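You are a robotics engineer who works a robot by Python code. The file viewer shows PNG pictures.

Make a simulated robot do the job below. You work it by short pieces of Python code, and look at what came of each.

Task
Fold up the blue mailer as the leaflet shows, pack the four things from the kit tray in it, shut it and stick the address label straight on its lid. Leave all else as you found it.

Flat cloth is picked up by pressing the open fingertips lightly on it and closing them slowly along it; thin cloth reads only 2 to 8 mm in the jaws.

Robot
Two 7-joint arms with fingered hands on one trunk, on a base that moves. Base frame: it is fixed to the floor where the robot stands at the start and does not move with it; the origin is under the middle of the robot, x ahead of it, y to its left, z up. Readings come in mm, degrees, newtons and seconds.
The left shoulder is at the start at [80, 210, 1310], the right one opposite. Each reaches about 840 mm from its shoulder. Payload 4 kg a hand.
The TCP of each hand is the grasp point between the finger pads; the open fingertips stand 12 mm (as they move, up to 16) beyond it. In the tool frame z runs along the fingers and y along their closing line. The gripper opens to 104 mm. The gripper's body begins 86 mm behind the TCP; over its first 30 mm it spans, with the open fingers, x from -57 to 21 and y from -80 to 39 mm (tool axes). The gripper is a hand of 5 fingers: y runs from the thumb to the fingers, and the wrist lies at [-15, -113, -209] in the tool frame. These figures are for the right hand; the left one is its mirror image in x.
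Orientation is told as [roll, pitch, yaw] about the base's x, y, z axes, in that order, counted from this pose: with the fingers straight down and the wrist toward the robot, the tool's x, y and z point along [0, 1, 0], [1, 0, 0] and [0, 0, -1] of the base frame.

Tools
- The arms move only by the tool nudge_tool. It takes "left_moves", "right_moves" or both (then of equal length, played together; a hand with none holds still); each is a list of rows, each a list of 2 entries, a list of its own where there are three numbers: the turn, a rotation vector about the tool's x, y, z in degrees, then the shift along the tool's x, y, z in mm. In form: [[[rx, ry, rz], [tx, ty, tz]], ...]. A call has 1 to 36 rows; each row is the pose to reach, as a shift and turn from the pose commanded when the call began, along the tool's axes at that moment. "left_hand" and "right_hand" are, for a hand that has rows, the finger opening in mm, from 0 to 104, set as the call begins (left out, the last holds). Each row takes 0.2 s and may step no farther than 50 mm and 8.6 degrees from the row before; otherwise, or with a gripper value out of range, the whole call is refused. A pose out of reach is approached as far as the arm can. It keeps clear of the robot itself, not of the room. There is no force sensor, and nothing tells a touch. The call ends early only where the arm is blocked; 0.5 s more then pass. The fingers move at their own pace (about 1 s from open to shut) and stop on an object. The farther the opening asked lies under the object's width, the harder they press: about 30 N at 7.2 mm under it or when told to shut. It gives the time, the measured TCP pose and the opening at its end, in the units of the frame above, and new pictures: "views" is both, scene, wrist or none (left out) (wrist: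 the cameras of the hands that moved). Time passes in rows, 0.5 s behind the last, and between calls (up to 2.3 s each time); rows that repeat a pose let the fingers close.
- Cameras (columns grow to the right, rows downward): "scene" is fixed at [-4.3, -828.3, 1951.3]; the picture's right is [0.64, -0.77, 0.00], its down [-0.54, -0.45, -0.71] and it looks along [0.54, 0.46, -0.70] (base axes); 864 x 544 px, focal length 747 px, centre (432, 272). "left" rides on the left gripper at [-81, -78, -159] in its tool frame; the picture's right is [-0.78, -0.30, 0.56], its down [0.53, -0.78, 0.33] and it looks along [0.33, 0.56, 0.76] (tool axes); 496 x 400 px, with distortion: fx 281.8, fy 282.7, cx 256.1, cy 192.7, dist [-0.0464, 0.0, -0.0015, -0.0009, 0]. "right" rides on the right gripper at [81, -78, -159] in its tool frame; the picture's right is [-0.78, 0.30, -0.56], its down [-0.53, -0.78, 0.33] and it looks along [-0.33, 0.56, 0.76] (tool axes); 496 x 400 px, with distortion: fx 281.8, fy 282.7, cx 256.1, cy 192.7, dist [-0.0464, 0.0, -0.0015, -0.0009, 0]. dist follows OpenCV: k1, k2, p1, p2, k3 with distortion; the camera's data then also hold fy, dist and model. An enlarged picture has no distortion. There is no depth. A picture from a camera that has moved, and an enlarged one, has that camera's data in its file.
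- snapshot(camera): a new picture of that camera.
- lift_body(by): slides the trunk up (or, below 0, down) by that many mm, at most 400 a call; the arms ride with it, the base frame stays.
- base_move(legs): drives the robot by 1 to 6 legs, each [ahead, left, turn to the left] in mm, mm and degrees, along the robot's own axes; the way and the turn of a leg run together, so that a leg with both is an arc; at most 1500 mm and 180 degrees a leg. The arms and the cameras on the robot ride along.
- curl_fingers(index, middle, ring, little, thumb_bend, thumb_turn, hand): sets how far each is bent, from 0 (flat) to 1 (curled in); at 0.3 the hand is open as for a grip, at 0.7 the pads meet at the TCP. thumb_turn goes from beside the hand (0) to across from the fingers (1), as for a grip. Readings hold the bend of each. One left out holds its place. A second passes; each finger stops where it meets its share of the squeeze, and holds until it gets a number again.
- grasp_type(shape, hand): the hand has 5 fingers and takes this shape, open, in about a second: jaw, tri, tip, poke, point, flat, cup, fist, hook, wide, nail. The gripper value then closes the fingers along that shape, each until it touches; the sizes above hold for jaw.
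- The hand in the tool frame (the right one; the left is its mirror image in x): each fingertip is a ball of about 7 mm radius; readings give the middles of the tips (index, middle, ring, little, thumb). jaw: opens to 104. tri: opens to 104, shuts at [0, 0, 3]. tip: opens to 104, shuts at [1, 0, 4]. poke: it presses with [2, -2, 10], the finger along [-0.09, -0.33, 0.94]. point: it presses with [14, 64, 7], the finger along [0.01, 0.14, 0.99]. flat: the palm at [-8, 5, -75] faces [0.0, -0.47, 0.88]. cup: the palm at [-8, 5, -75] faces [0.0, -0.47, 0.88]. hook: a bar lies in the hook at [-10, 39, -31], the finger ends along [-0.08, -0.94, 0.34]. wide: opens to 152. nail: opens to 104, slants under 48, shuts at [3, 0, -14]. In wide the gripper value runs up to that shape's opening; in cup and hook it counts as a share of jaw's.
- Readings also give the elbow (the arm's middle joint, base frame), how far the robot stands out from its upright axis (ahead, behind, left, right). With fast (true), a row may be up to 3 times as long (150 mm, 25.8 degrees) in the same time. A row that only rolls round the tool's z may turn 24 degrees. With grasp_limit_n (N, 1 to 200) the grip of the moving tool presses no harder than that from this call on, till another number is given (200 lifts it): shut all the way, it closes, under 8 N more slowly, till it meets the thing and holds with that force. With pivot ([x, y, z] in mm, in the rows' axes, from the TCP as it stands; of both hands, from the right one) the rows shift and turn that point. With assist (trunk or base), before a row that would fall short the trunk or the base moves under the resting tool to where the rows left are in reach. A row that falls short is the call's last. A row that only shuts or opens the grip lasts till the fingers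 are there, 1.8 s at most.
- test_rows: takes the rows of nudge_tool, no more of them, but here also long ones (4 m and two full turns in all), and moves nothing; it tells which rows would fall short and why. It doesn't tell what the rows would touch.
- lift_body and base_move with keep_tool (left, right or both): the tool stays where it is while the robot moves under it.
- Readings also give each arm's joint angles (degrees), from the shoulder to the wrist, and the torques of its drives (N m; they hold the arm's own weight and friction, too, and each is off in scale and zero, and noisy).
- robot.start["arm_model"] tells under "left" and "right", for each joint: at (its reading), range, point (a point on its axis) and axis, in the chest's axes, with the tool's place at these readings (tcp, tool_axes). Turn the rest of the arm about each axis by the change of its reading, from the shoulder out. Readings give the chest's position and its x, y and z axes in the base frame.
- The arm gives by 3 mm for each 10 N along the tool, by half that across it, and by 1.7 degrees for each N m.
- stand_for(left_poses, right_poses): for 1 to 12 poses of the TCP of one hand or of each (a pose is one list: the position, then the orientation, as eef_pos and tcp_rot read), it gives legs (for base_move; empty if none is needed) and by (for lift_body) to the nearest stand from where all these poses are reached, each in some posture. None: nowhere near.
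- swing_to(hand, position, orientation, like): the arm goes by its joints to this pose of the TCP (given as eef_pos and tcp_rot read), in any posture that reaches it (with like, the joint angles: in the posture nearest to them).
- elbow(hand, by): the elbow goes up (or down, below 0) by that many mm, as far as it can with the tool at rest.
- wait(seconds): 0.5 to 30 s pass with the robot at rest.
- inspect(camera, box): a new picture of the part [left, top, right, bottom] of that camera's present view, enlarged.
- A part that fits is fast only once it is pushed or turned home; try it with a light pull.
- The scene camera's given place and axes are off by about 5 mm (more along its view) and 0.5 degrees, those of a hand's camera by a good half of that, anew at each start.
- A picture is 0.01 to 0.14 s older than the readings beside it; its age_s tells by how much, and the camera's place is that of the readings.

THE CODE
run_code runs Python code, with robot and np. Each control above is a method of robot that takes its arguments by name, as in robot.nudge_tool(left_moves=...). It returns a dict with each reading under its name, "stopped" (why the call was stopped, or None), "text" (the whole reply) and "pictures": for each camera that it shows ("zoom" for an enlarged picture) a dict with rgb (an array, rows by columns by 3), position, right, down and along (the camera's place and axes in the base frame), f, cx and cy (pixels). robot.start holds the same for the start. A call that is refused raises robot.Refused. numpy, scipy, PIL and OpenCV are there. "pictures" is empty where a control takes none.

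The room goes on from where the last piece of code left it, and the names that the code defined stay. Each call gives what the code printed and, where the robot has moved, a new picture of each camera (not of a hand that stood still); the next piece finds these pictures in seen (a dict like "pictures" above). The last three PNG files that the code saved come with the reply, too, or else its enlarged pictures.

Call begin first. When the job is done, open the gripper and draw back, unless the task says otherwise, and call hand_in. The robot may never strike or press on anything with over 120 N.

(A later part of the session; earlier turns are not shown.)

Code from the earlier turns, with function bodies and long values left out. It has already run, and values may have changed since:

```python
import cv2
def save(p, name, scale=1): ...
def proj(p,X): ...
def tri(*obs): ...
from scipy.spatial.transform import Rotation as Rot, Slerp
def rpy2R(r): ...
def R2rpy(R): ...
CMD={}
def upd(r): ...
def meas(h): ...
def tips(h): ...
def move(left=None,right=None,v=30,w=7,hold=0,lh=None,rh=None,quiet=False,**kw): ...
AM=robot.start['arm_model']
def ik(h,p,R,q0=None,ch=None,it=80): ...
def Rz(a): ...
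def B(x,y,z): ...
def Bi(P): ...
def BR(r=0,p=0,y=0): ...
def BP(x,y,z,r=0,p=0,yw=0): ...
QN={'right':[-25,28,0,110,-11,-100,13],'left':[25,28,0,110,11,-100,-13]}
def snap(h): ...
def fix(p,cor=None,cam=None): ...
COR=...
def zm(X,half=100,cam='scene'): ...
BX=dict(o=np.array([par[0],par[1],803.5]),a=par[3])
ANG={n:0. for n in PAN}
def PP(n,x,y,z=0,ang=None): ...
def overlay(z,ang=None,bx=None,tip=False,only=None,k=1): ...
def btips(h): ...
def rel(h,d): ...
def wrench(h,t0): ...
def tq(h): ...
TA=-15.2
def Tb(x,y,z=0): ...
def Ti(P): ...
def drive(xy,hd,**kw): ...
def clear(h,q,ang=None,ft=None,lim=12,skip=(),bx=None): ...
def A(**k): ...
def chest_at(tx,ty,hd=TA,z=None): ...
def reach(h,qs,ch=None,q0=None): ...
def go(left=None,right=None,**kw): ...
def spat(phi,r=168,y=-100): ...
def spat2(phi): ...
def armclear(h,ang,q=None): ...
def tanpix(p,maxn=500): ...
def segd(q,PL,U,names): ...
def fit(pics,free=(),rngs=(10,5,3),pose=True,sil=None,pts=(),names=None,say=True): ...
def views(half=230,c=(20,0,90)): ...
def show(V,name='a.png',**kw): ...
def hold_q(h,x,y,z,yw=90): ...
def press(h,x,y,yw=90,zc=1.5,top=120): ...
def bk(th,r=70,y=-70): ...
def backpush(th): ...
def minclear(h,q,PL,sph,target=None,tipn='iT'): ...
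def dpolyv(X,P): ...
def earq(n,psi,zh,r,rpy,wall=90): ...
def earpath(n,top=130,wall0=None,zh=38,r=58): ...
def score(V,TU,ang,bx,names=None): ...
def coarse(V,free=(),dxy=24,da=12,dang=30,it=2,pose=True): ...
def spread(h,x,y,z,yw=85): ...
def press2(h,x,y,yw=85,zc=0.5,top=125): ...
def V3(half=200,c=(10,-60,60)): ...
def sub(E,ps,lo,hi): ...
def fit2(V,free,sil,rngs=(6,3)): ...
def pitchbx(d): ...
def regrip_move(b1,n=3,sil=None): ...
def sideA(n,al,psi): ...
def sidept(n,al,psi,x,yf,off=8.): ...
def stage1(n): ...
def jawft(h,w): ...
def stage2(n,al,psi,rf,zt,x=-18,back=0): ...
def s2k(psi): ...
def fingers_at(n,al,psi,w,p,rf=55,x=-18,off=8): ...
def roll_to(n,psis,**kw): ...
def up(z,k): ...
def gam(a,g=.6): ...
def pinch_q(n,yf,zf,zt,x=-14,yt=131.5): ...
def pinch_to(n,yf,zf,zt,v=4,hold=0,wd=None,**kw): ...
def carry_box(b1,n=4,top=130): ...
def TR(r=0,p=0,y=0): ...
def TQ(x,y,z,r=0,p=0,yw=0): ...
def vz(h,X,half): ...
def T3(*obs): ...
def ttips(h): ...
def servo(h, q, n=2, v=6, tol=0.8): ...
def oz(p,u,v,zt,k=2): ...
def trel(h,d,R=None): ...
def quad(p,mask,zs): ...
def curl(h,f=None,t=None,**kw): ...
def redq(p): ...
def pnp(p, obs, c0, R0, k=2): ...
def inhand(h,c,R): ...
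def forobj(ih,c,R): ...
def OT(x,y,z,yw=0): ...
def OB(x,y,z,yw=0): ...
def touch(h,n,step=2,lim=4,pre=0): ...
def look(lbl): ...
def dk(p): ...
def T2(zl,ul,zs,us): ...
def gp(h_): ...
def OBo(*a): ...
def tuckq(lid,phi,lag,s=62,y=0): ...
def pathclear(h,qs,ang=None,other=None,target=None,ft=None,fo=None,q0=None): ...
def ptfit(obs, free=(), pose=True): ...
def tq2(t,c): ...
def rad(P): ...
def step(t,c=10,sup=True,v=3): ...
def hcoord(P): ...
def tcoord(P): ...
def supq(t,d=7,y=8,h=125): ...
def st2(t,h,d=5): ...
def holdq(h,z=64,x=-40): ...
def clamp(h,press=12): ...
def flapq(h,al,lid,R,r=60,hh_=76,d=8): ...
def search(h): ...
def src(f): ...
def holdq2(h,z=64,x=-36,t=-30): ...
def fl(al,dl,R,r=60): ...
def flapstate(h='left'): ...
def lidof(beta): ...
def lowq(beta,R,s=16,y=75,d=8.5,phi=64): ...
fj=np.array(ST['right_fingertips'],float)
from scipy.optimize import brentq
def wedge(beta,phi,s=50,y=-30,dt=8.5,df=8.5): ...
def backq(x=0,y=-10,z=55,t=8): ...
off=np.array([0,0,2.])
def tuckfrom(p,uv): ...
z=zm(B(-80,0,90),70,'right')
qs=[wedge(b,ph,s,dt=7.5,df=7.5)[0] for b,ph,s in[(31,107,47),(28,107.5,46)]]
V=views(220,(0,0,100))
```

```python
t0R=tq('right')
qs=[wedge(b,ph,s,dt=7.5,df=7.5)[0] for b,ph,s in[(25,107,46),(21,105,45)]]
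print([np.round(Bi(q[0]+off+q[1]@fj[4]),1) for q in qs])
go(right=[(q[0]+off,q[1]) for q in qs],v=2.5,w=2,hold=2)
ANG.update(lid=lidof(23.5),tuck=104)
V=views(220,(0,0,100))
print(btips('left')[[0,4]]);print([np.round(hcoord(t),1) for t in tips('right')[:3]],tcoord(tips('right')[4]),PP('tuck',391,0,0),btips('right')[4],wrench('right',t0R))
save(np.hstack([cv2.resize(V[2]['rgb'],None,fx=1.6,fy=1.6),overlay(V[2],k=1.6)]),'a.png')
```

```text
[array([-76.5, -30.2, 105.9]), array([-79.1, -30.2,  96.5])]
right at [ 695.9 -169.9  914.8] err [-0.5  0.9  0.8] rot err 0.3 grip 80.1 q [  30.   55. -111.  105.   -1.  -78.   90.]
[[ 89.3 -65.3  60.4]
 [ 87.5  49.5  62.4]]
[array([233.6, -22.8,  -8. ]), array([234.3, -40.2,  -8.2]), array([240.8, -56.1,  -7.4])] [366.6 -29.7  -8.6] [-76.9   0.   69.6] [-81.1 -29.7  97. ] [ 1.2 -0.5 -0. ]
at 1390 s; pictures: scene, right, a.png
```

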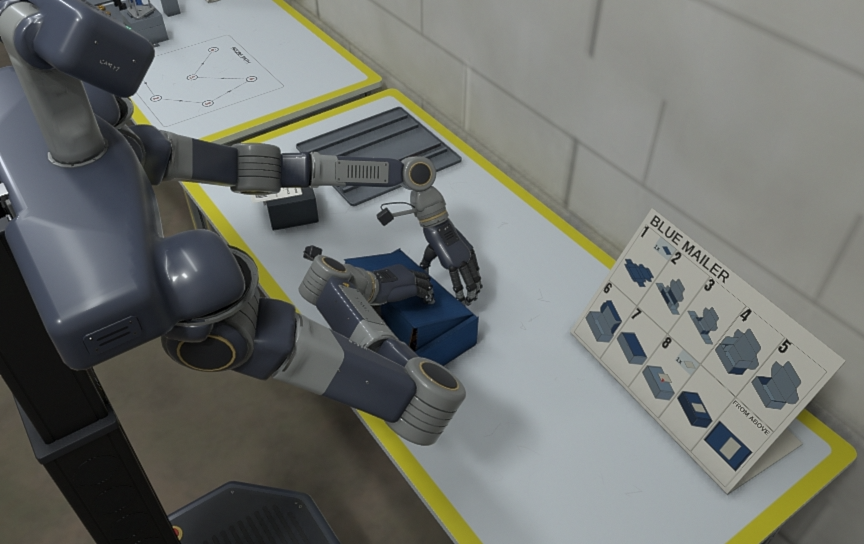

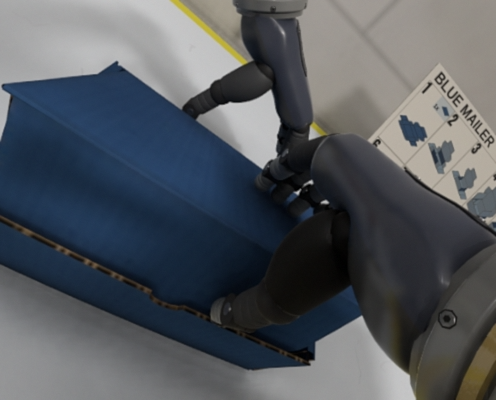

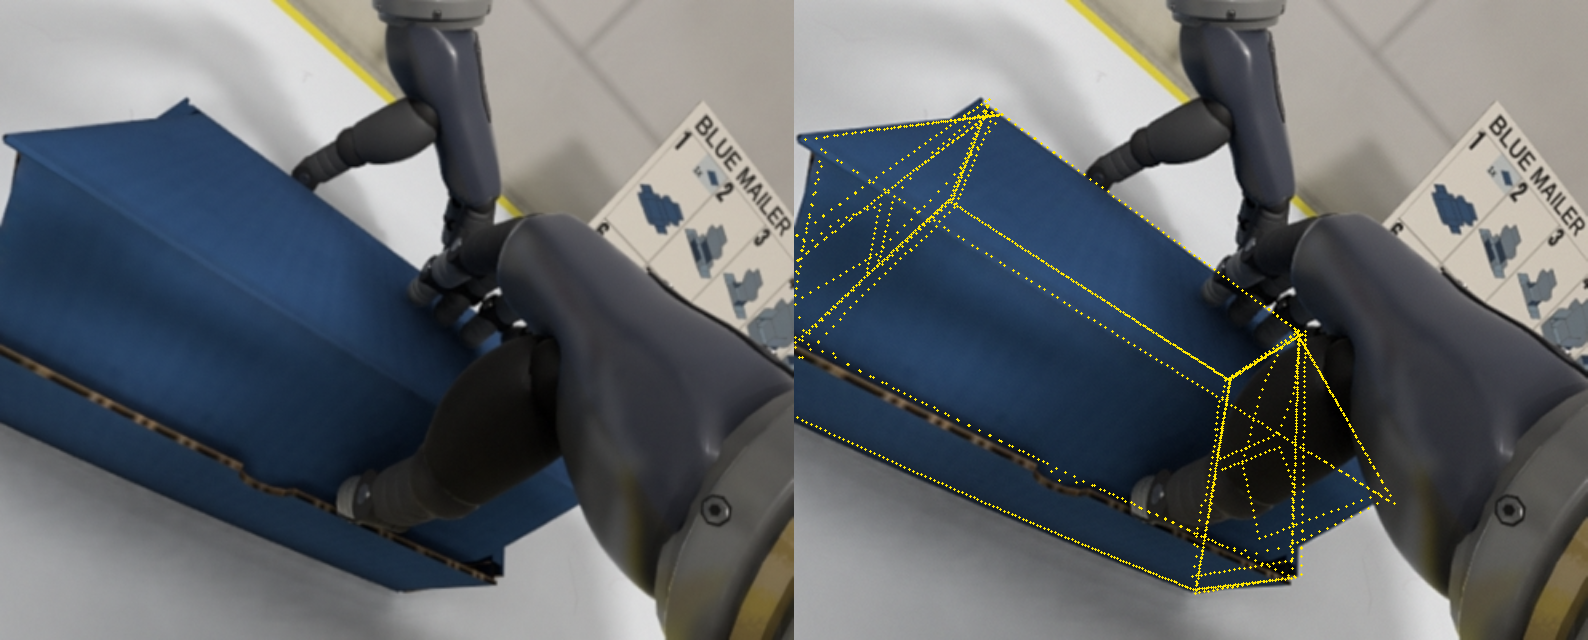

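```python
def lidq(beta,aa,p,y=-35,d=7.5):
    a=A(lid=lidof(beta),tuck=90+min(13,beta*.7));R=BR(0,p,0);return (B(*PP('lid',315-aa,y,-d,a))-R@fj[1],R),a
print(R2rpy(Rz(-BX['a'])@CMD['right'][1]))
st=[lidq(21.5,70,-11,-41),lidq(19,55,-8,-41),lidq(14,42,-6,-41),lidq(8,34,-5,-41)]
for q,a in st: print(np.round(Bi(q[0]+q[1]@fj[4])),clear('right',q,a,fj,lim=15),reach('right',q))
go(right=[s[0] for s in st],v=4,w=2,hold=2)
ANG.update(lid=lidof(9),tuck=96)
V=views(220,(0,0,100));print(wrench('right',t0R),[np.round(hcoord(t),1) for t in tips('right')[:3]])
save(np.hstack([cv2.resize(V[2]['rgb'],None,fx=1.6,fy=1.6),overlay(V[2],k=1.6)]),'a.png')
```

```text
[ -0.  -13.3   0. ]
[-92. -30. 104.] {'lid': ('mT', 0), 'tuck': ('tT', 12)} [(0.0, 39, 107)]
[-109.  -30.  110.] {'lid': ('mT', 0)} [(0.0, 37, 109)]
[-125.  -30.  109.] {'lid': ('mT', 0)} [(0.0, 35, 111)]
[-136.  -30.  100.] {'lid': ('mT', 0)} [(0.0, 35, 111)]
right at [ 641.6 -159.7  910.5] err [-0.4 -0.5 -0.4] rot err 0.2 grip 80.3 q [  32.   53. -112.  112.    6.  -84.   88.]
[ 3.6 -0.4  1.2] [array([283.1, -23.5,  -5.8]), array([282.4, -40.7,  -4.4]), array([282.1, -57.2,  -9.3])]
at 1396 s; pictures: scene, right, left, a.png
```

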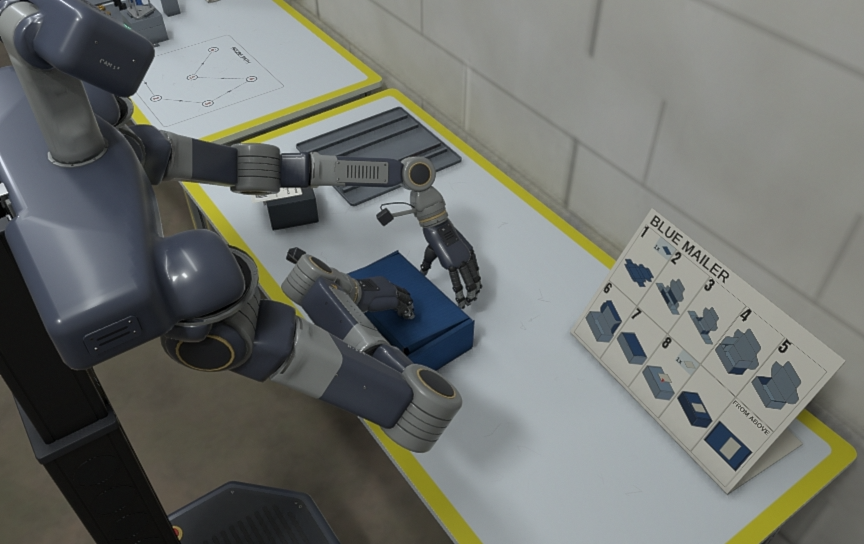

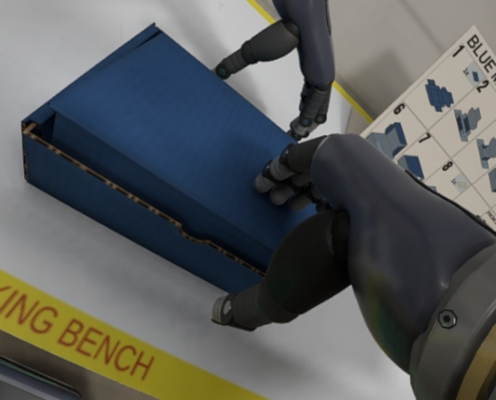

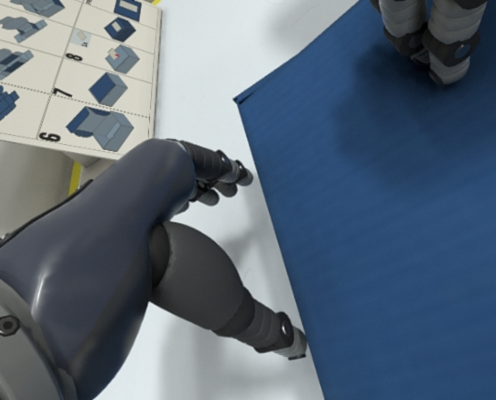

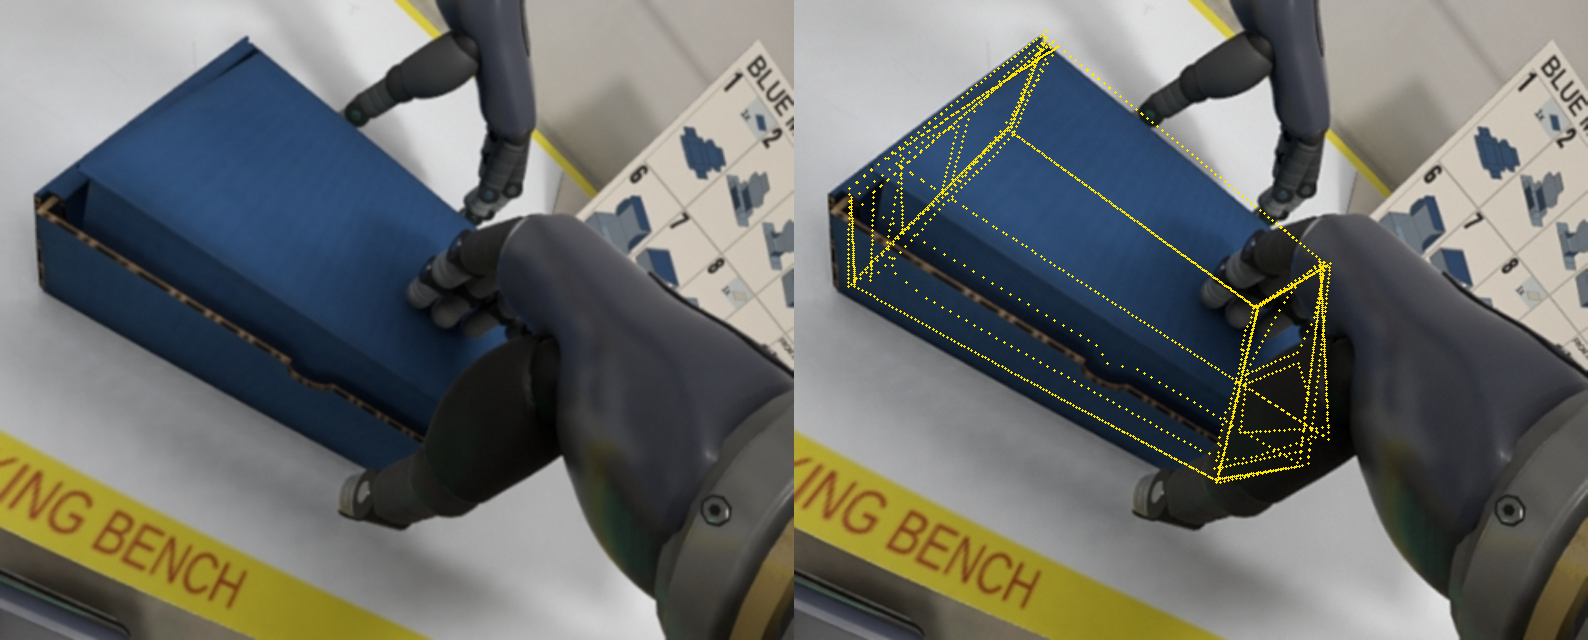

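```python
go(left=[backq(2,-5,125,3),backq(-10,90,170,0),BP(-10,230,170,0,0,-80)],v=25,quiet=True)
BX['o']=B(-8,0,0);ANG.update(lid=lidof(10),tuck=96,lfL=89,lfR=90)
V=views(220,(0,0,100));fit(V,['lid','front'],rngs=(6,4,3));show(V);print(180-ANG['back']-ANG['lid'],[np.round(hcoord(t),1) for t in tips('right')[:3]])
```

```text
sil [2, 26, 9] tan [10, 34, 286] med 0.28 moved [-1.5  1.5] -1.1 {'lid': 79.1, 'front': 86.9}
9.686239564277017 [array([272. , -23.3,  -5.8]), array([269.7, -41.1,  -4.4]), array([270.4, -56.9,  -9.4])]
at 1402 s; pictures: scene, left, a.png
```

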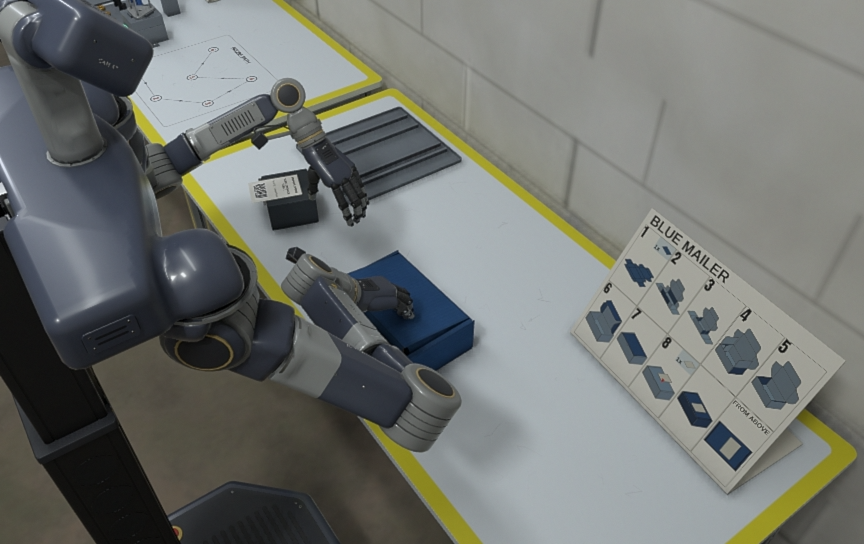

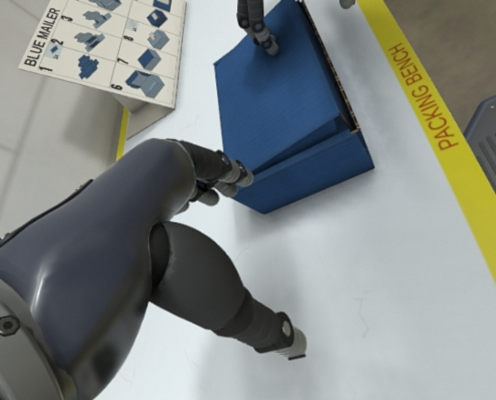

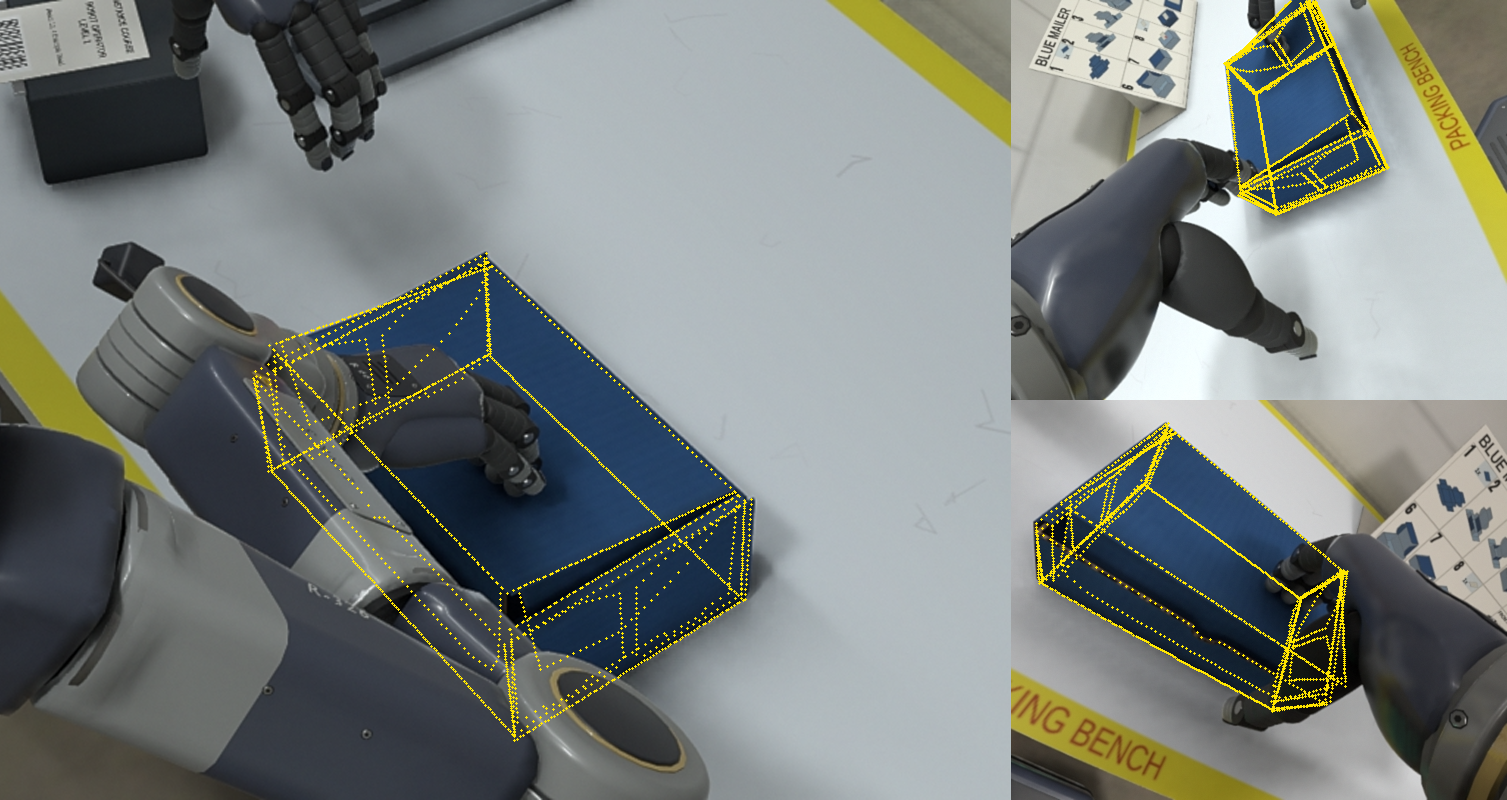

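```python
print(btips('right')[:3])
t0R=tq('right')
move(right=rel('right',[-2,0,-12]),v=3,quiet=True);print(wrench('right',t0R),btips('right')[:3,2])
for i in range(7):
    move(right=rel('right',[0,0,-3]),v=2,quiet=True);w_=wrench('right',t0R);print(w_,btips('right')[:3,2],Bi(CMD['right'][0])[2],Bi(meas('right')[0])[2])
    if w_[2]>8: break
ANG.update(lid=lidof(-1),tuck=86)
V=views(200,(0,0,70));show(V)
```

```text
[[-30.  -23.3 107.6]
 [-28.  -41.1 105.8]
 [-27.8 -56.9 110.9]]
[ 0.9 -0.3  1.2] [95.2 93.9 98.6]
[1.1 0.9 0.4] [94.5 93.1 97.8] 92.36778315447486 93.60000000000002
[ 0.3 -1.   2.1] [90.3 89.1 93.8] 89.36778315447486 89.39999999999998
[ 0.7 -0.1  1.3] [87.9 88.  91.4] 86.36778315447486 87.0
[ 0.8 -0.7  7. ] [89.  89.  92.4] 83.36778315447486 87.60000000000002
[-1.5 -1.9 13.9] [86.4 86.4 89.9] 80.36778315447486 84.5
at 1411 s; pictures: scene, right, a.png
```

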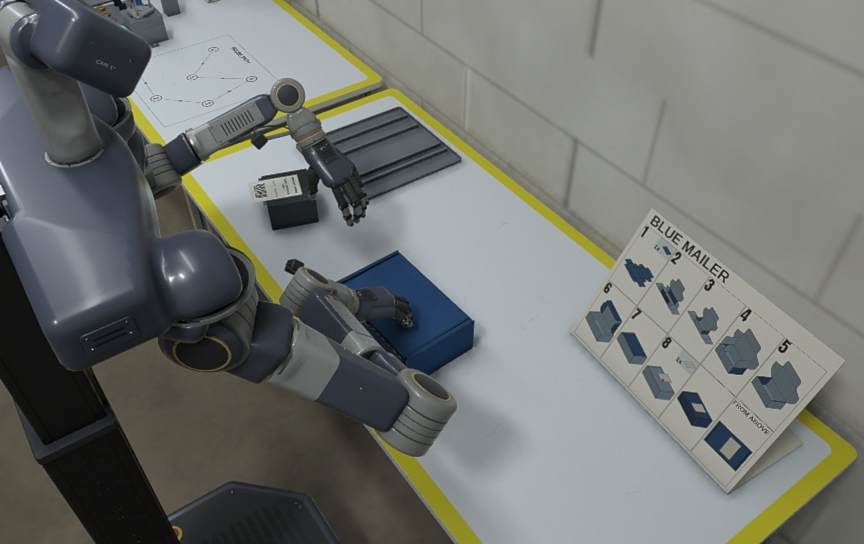

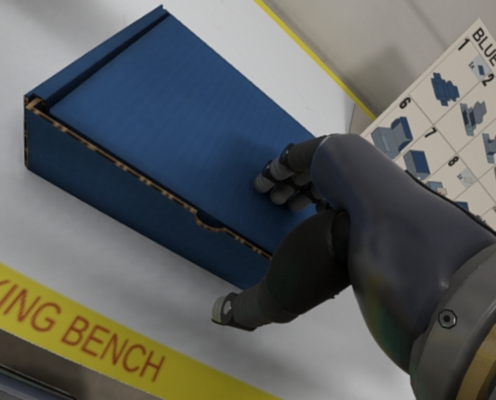

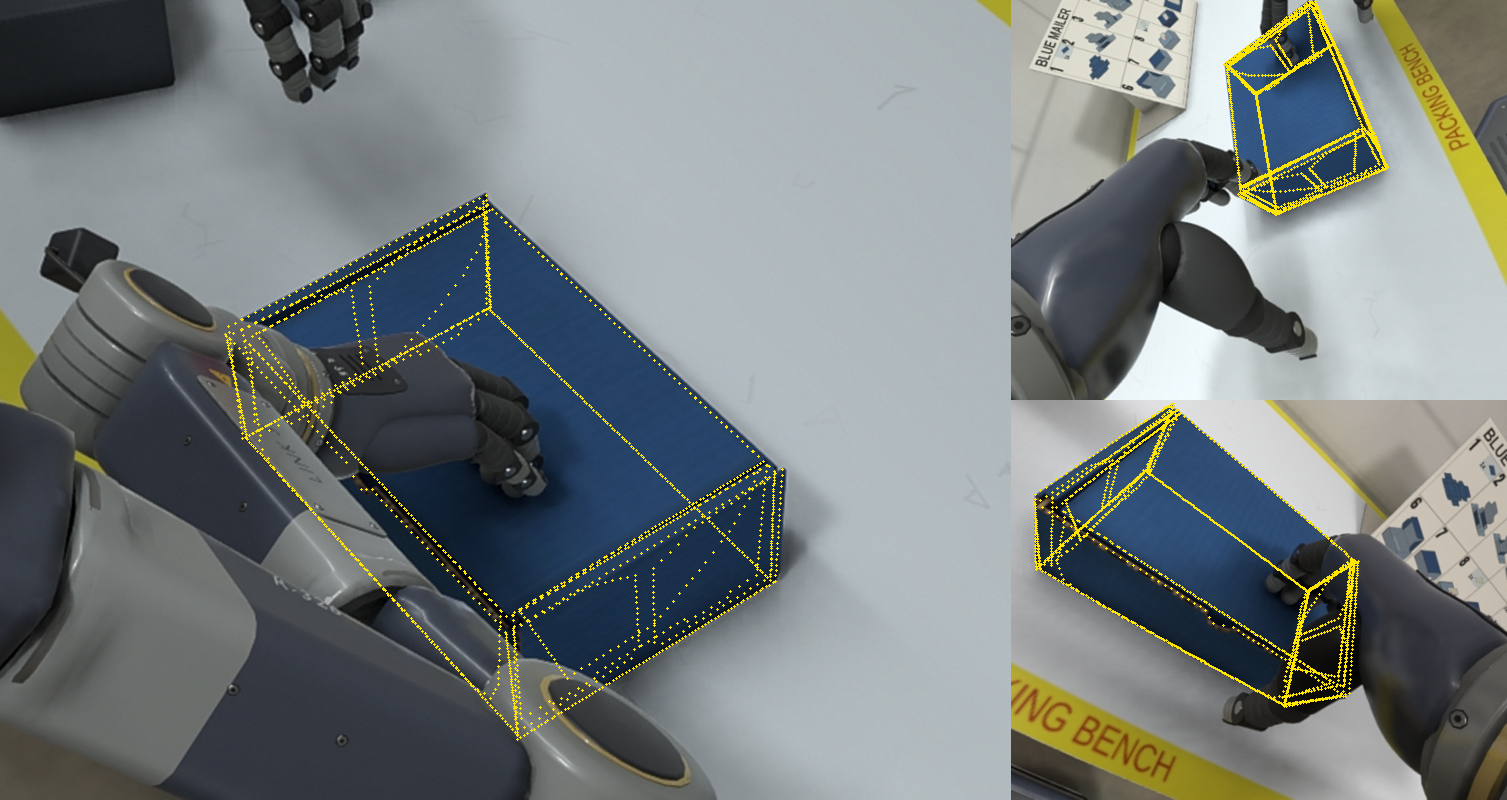

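```python
upd(robot.wait(seconds=2))
move(right=rel('right',[0,0,14]),v=2,hold=3,quiet=True)
move(right=rel('right',[0,0,25]),v=5,hold=5,quiet=True)
V=views(200,(0,0,70));fit(V,['lid','front'],rngs=(5,3));print(180-ANG['back']-ANG['lid'])
save(np.hstack([zm(B(0,0,70),160)['rgb'],cv2.resize(V[2]['rgb'],None,fx=544/400,fy=544/400)]),'a.png')
```

```text
sil [2, 17, 11] tan [0, 5, 279] med 0.33 moved [1.3 0.1] 0.1 {'lid': 89.5, 'front': 87.3}
-0.7361819037156607
at 1421 s; pictures: scene, right, a.png
```

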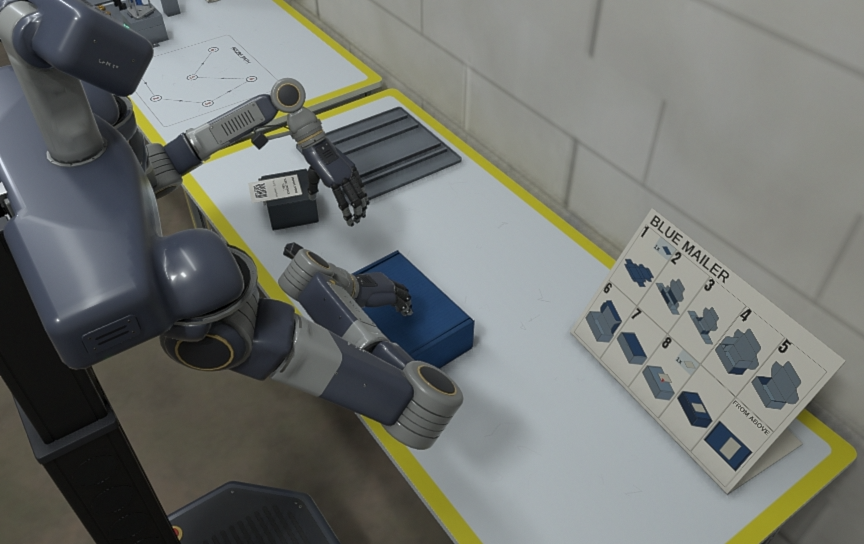

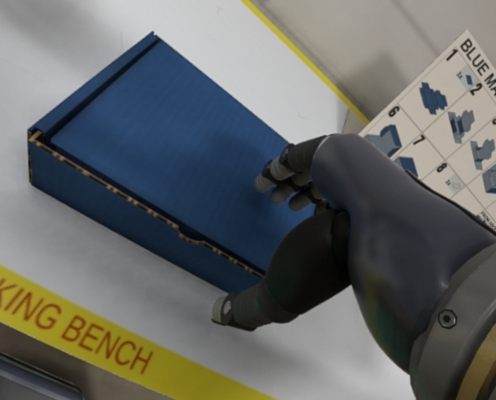

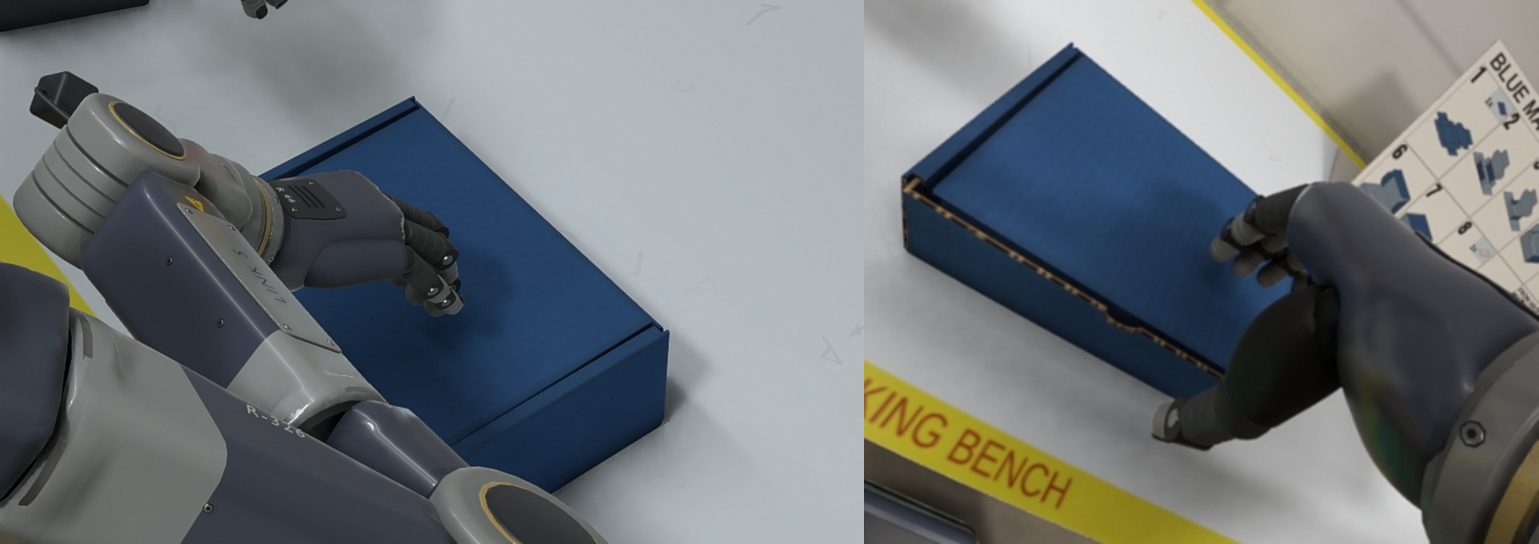

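```python
go(right=[rel('right',[0,-20,50]),BP(-110,-260,210,0,-20,45)],v=30,quiet=True)
z1=robot.inspect(camera='scene',box=[630,340,790,480])['pictures']['zoom'];save(z1,'a.png',1.5)
z2=robot.inspect(camera='scene',box=[225,155,345,240])['pictures']['zoom'];save(z2,'b.png',1.5)
```

```text
at 1427 s; pictures: scene, right, a.png, b.png
```

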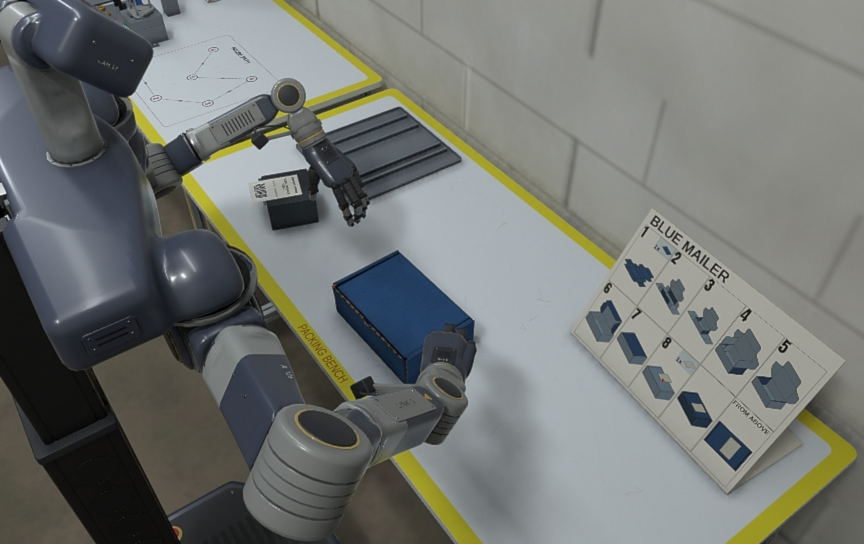

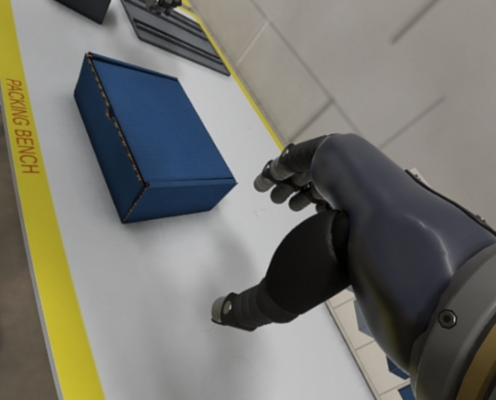

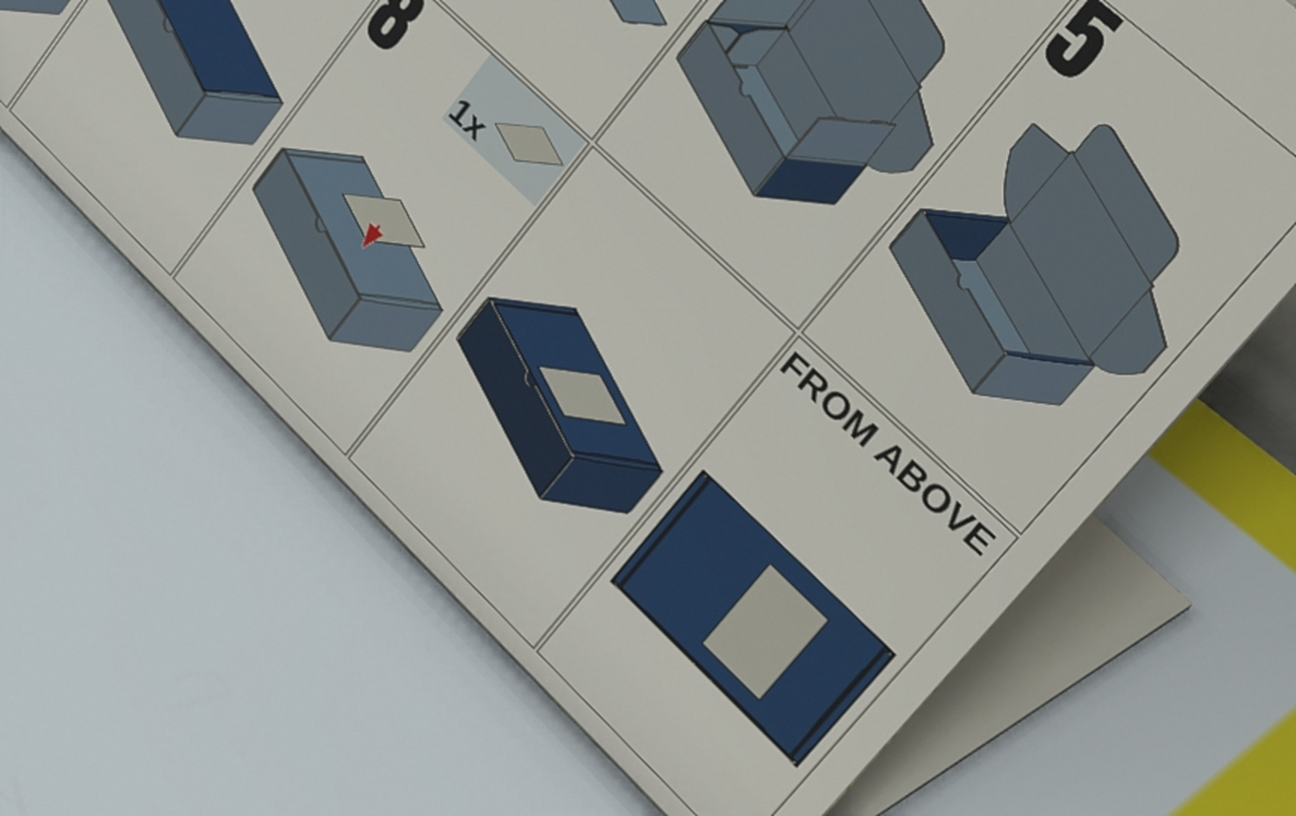

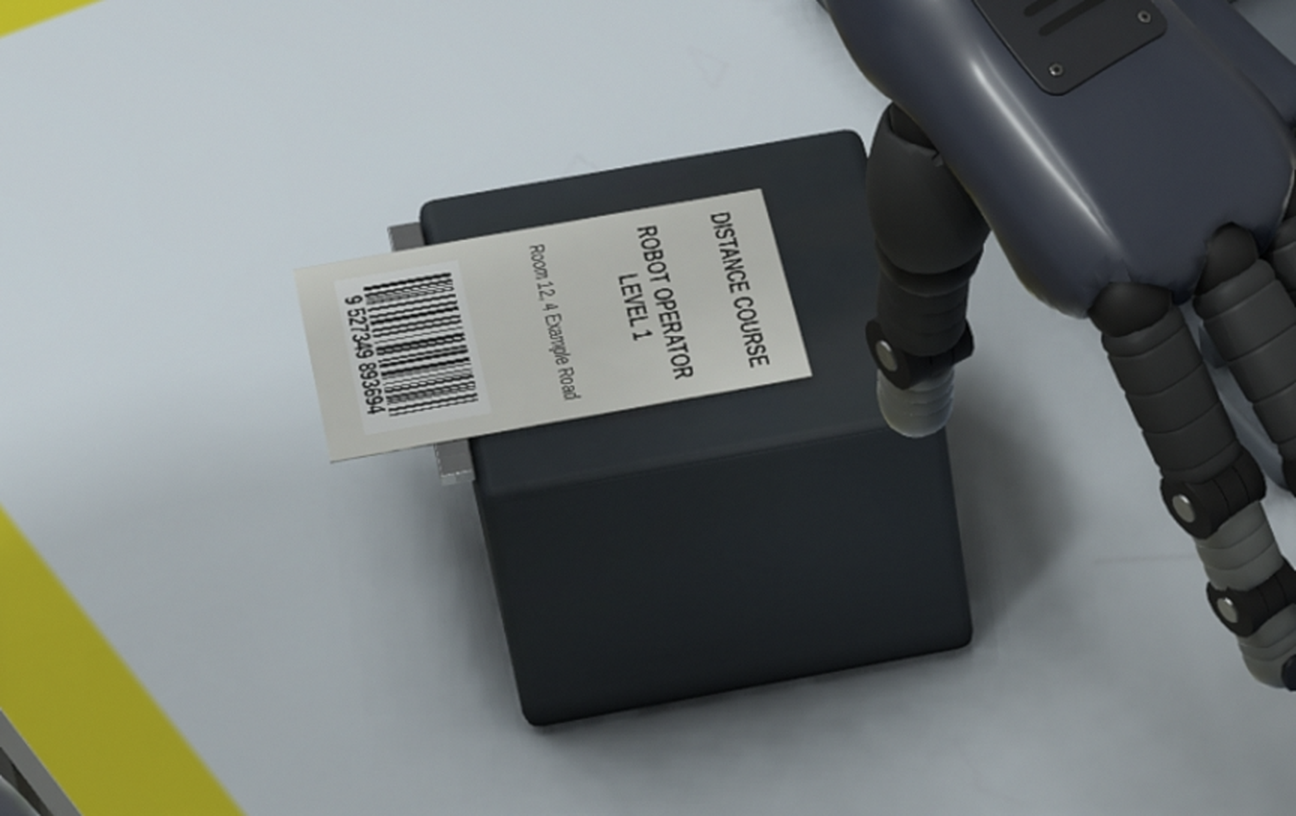

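```python
Hm=cv2.getPerspectiveTransform(np.float32([[704,470],[896,655],[797,767],[611,581]]),np.float32([[80,123.5],[80,-123.5],[-80,-123.5],[-80,123.5]]))
Lc=cv2.perspectiveTransform(np.float32([[[770,564],[828,621],[760,700],[702,643]]]),Hm)[0];print(np.round(Lc,1),Lc.mean(0))
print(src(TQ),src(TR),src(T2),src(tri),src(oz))
for zt in(80,90,100): print(zt,[np.round(oz(z2,u,v,zt,k=1.5),1).tolist() for u,v in[(294,268),(761,189),(812,377),(331,462)]])
print([np.round(oz(z2,u,v,0,k=1.5),1).tolist() for u,v in[(530,727),(975,645)]])
```

```text
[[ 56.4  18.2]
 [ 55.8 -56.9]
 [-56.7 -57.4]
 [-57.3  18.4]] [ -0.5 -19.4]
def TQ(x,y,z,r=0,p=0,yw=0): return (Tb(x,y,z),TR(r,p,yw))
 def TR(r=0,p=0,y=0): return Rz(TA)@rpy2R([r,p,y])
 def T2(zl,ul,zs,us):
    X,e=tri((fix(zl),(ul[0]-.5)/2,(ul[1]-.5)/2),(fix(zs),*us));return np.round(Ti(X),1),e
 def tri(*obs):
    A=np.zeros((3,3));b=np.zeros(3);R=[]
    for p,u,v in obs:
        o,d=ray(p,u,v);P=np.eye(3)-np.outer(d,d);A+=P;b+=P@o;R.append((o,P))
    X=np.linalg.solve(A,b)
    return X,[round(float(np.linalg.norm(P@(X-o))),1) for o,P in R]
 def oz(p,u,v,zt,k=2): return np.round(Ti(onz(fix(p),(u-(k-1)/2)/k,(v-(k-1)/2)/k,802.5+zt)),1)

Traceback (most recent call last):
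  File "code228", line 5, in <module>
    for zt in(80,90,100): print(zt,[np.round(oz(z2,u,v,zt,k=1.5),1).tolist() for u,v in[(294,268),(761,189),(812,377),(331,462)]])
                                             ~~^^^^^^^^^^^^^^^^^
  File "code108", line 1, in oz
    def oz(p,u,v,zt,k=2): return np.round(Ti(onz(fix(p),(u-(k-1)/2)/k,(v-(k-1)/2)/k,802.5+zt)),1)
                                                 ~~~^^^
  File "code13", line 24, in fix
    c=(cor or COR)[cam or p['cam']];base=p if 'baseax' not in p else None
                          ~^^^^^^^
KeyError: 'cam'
at 1427 s; pictures: none, as the robot has not moved
```

```python
z2['cam']='scene'
for zt in(70,80,90,100):
    C=np.array([oz(z2,u,v,zt,k=1.5) for u,v in[(294,268),(761,189),(812,377),(331,462)]]);print(zt,C[:,:2].tolist(),np.round(np.linalg.norm(C-np.roll(C,-1,0),axis=1),1))
print([np.round(oz(z2,u,v,0,k=1.5),1).tolist() for u,v in[(530,727),(975,645)]])
for zt in(70,80,90,100): print(zt,[oz(z2,u,v,zt,k=1.5)[:2].tolist() for u,v in[(482,493),(420,200),(860,126)]])
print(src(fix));print(COR)
```

```text
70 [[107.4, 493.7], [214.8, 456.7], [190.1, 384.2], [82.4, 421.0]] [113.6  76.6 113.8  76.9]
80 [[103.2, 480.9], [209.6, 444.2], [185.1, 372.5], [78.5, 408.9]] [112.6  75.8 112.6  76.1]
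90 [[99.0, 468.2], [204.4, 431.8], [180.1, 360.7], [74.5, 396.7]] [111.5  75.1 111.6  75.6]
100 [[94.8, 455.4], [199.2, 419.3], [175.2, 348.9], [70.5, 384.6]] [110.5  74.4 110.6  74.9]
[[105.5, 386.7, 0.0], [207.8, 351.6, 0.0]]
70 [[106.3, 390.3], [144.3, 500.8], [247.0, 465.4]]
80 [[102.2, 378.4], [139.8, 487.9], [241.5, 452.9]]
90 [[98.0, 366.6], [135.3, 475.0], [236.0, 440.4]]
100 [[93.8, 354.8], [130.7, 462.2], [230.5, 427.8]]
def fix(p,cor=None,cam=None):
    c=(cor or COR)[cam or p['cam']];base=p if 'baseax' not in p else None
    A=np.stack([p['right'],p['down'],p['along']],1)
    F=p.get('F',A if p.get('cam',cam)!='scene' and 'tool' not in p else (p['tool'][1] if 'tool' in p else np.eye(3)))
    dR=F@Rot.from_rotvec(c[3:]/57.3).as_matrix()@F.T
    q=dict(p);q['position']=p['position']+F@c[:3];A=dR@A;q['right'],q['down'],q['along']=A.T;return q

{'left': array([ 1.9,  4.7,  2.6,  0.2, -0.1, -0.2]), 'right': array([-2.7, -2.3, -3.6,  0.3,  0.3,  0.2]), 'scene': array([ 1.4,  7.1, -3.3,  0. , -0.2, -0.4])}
at 1427 s; pictures: none, as the robot has not moved
```

```python
LA=-19.0
def pinR(hd,th,roll):  # heading (base deg), nose-down tilt, roll 0 = fingers on top, 180 = thumb on top
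    return Rz(hd)@rpy2R([0,-90+th,0])@Rot.from_euler('z',roll,degrees=True).as_matrix()
Pp=Tb(94+11*np.cos(np.radians(LA)),454+11*np.sin(np.radians(LA)),73)
print(AM['left']['range'],QN)
def bestik(h,q,ch,n=7):
    lim=np.array(AM[h]['range']);rs=np.random.RandomState(0);o=[]
    for k in range(n):
        q0=np.array(QN[h],float) if k==0 else lim[:,0]+(lim[:,1]-lim[:,0])*(.15+.7*rs.rand(7))
        qq,e,m,pts=ik(h,q[0],q[1],q0,ch)
        if e<1: o.append((int(m),np.round(qq).astype(int).tolist(),np.round(Ti(pts[3])).astype(int).tolist()))
    return sorted(o,reverse=True)[:1]
for roll in(0,180):
    for tx,ty in((-400,300),(-500,330),(-400,150)):
        for z in(1290,1100):
            ch=chest_at(tx,ty,z=z);print(roll,tx,ty,z,bestik('left',(Pp,pinR(TA+LA,0,roll)),ch))
```

```text
[[-107.0, 107.0], [-66.0, 124.0], [-147.0, 147.0], [2.0, 147.0], [-164.0, 164.0], [-115.0, 115.0], [-172.0, 172.0]] {'right': [-25, 28, 0, 110, -11, -100, 13], 'left': [25, 28, 0, 110, 11, -100, -13]}
0 -400 300 1290 [(22, [26, 14, -43, 24, 3, 93, 9], [-277, 547, 193])]
0 -400 300 1100 [(57, [4, -8, 2, 86, -24, 54, 30], [-385, 505, 4])]
0 -500 330 1290 []
0 -500 330 1100 [(63, [43, 17, -62, 68, 10, 50, 7], [-376, 608, 9])]
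0 -400 150 1290 []
0 -400 150 1100 [(44, [59, 3, -24, 76, -43, 70, 58], [-332, 360, -3])]
180 -400 300 1290 [(38, [43, -14, -34, 95, 28, -39, 134], [-395, 458, 201])]
180 -400 300 1100 [(23, [63, 77, -113, 123, 16, -48, -109], [-206, 780, 240])]
180 -500 330 1290 [(43, [-62, 42, 104, 77, 13, -46, 100], [-342, 350, 269])]
180 -500 330 1100 [(44, [-60, 74, 102, 102, -19, -65, 99], [-294, 279, 221])]
180 -400 150 1290 [(58, [6, -3, 25, 88, 49, -57, 113], [-355, 347, 189])]
180 -400 150 1100 [(27, [73, 13, -45, 115, -136, 81, -34], [-320, 417, 3])]
at 1427 s; pictures: none, as the robot has not moved
```

```python
go(left=BP(-60,230,250,0,-15,-40),v=30,quiet=True)
drive(Tb(-400,150)[:2],TA)
qv=TQ(130,520,200,0,-10,-19)
print(Ti(CMD['left'][0]),reach('left',qv))
go(left=qv,v=30,hold=2)
pl1=snap('left');zl1=zm(Tb(145,437,73),100,'left');zs1=zm(Tb(145,437,60),95)
save(zl1,'a.png',2);save(zs1,'b.png',1.5)
```

```text
robot [211.6, 190.1, -15.3] [-401.8  150. ]
[ 12.2 384.6 252.9] [(0.0, 30, 89)]
left at [ 824.   406.1 1001.7] err [ 2.2 -1.6 -0.8] rot err 0.2 grip 96.5 q [ 71.  41. -53.  90.  57. -72. -28.]
at 1437 s; pictures: scene, right, left, a.png, b.png
```

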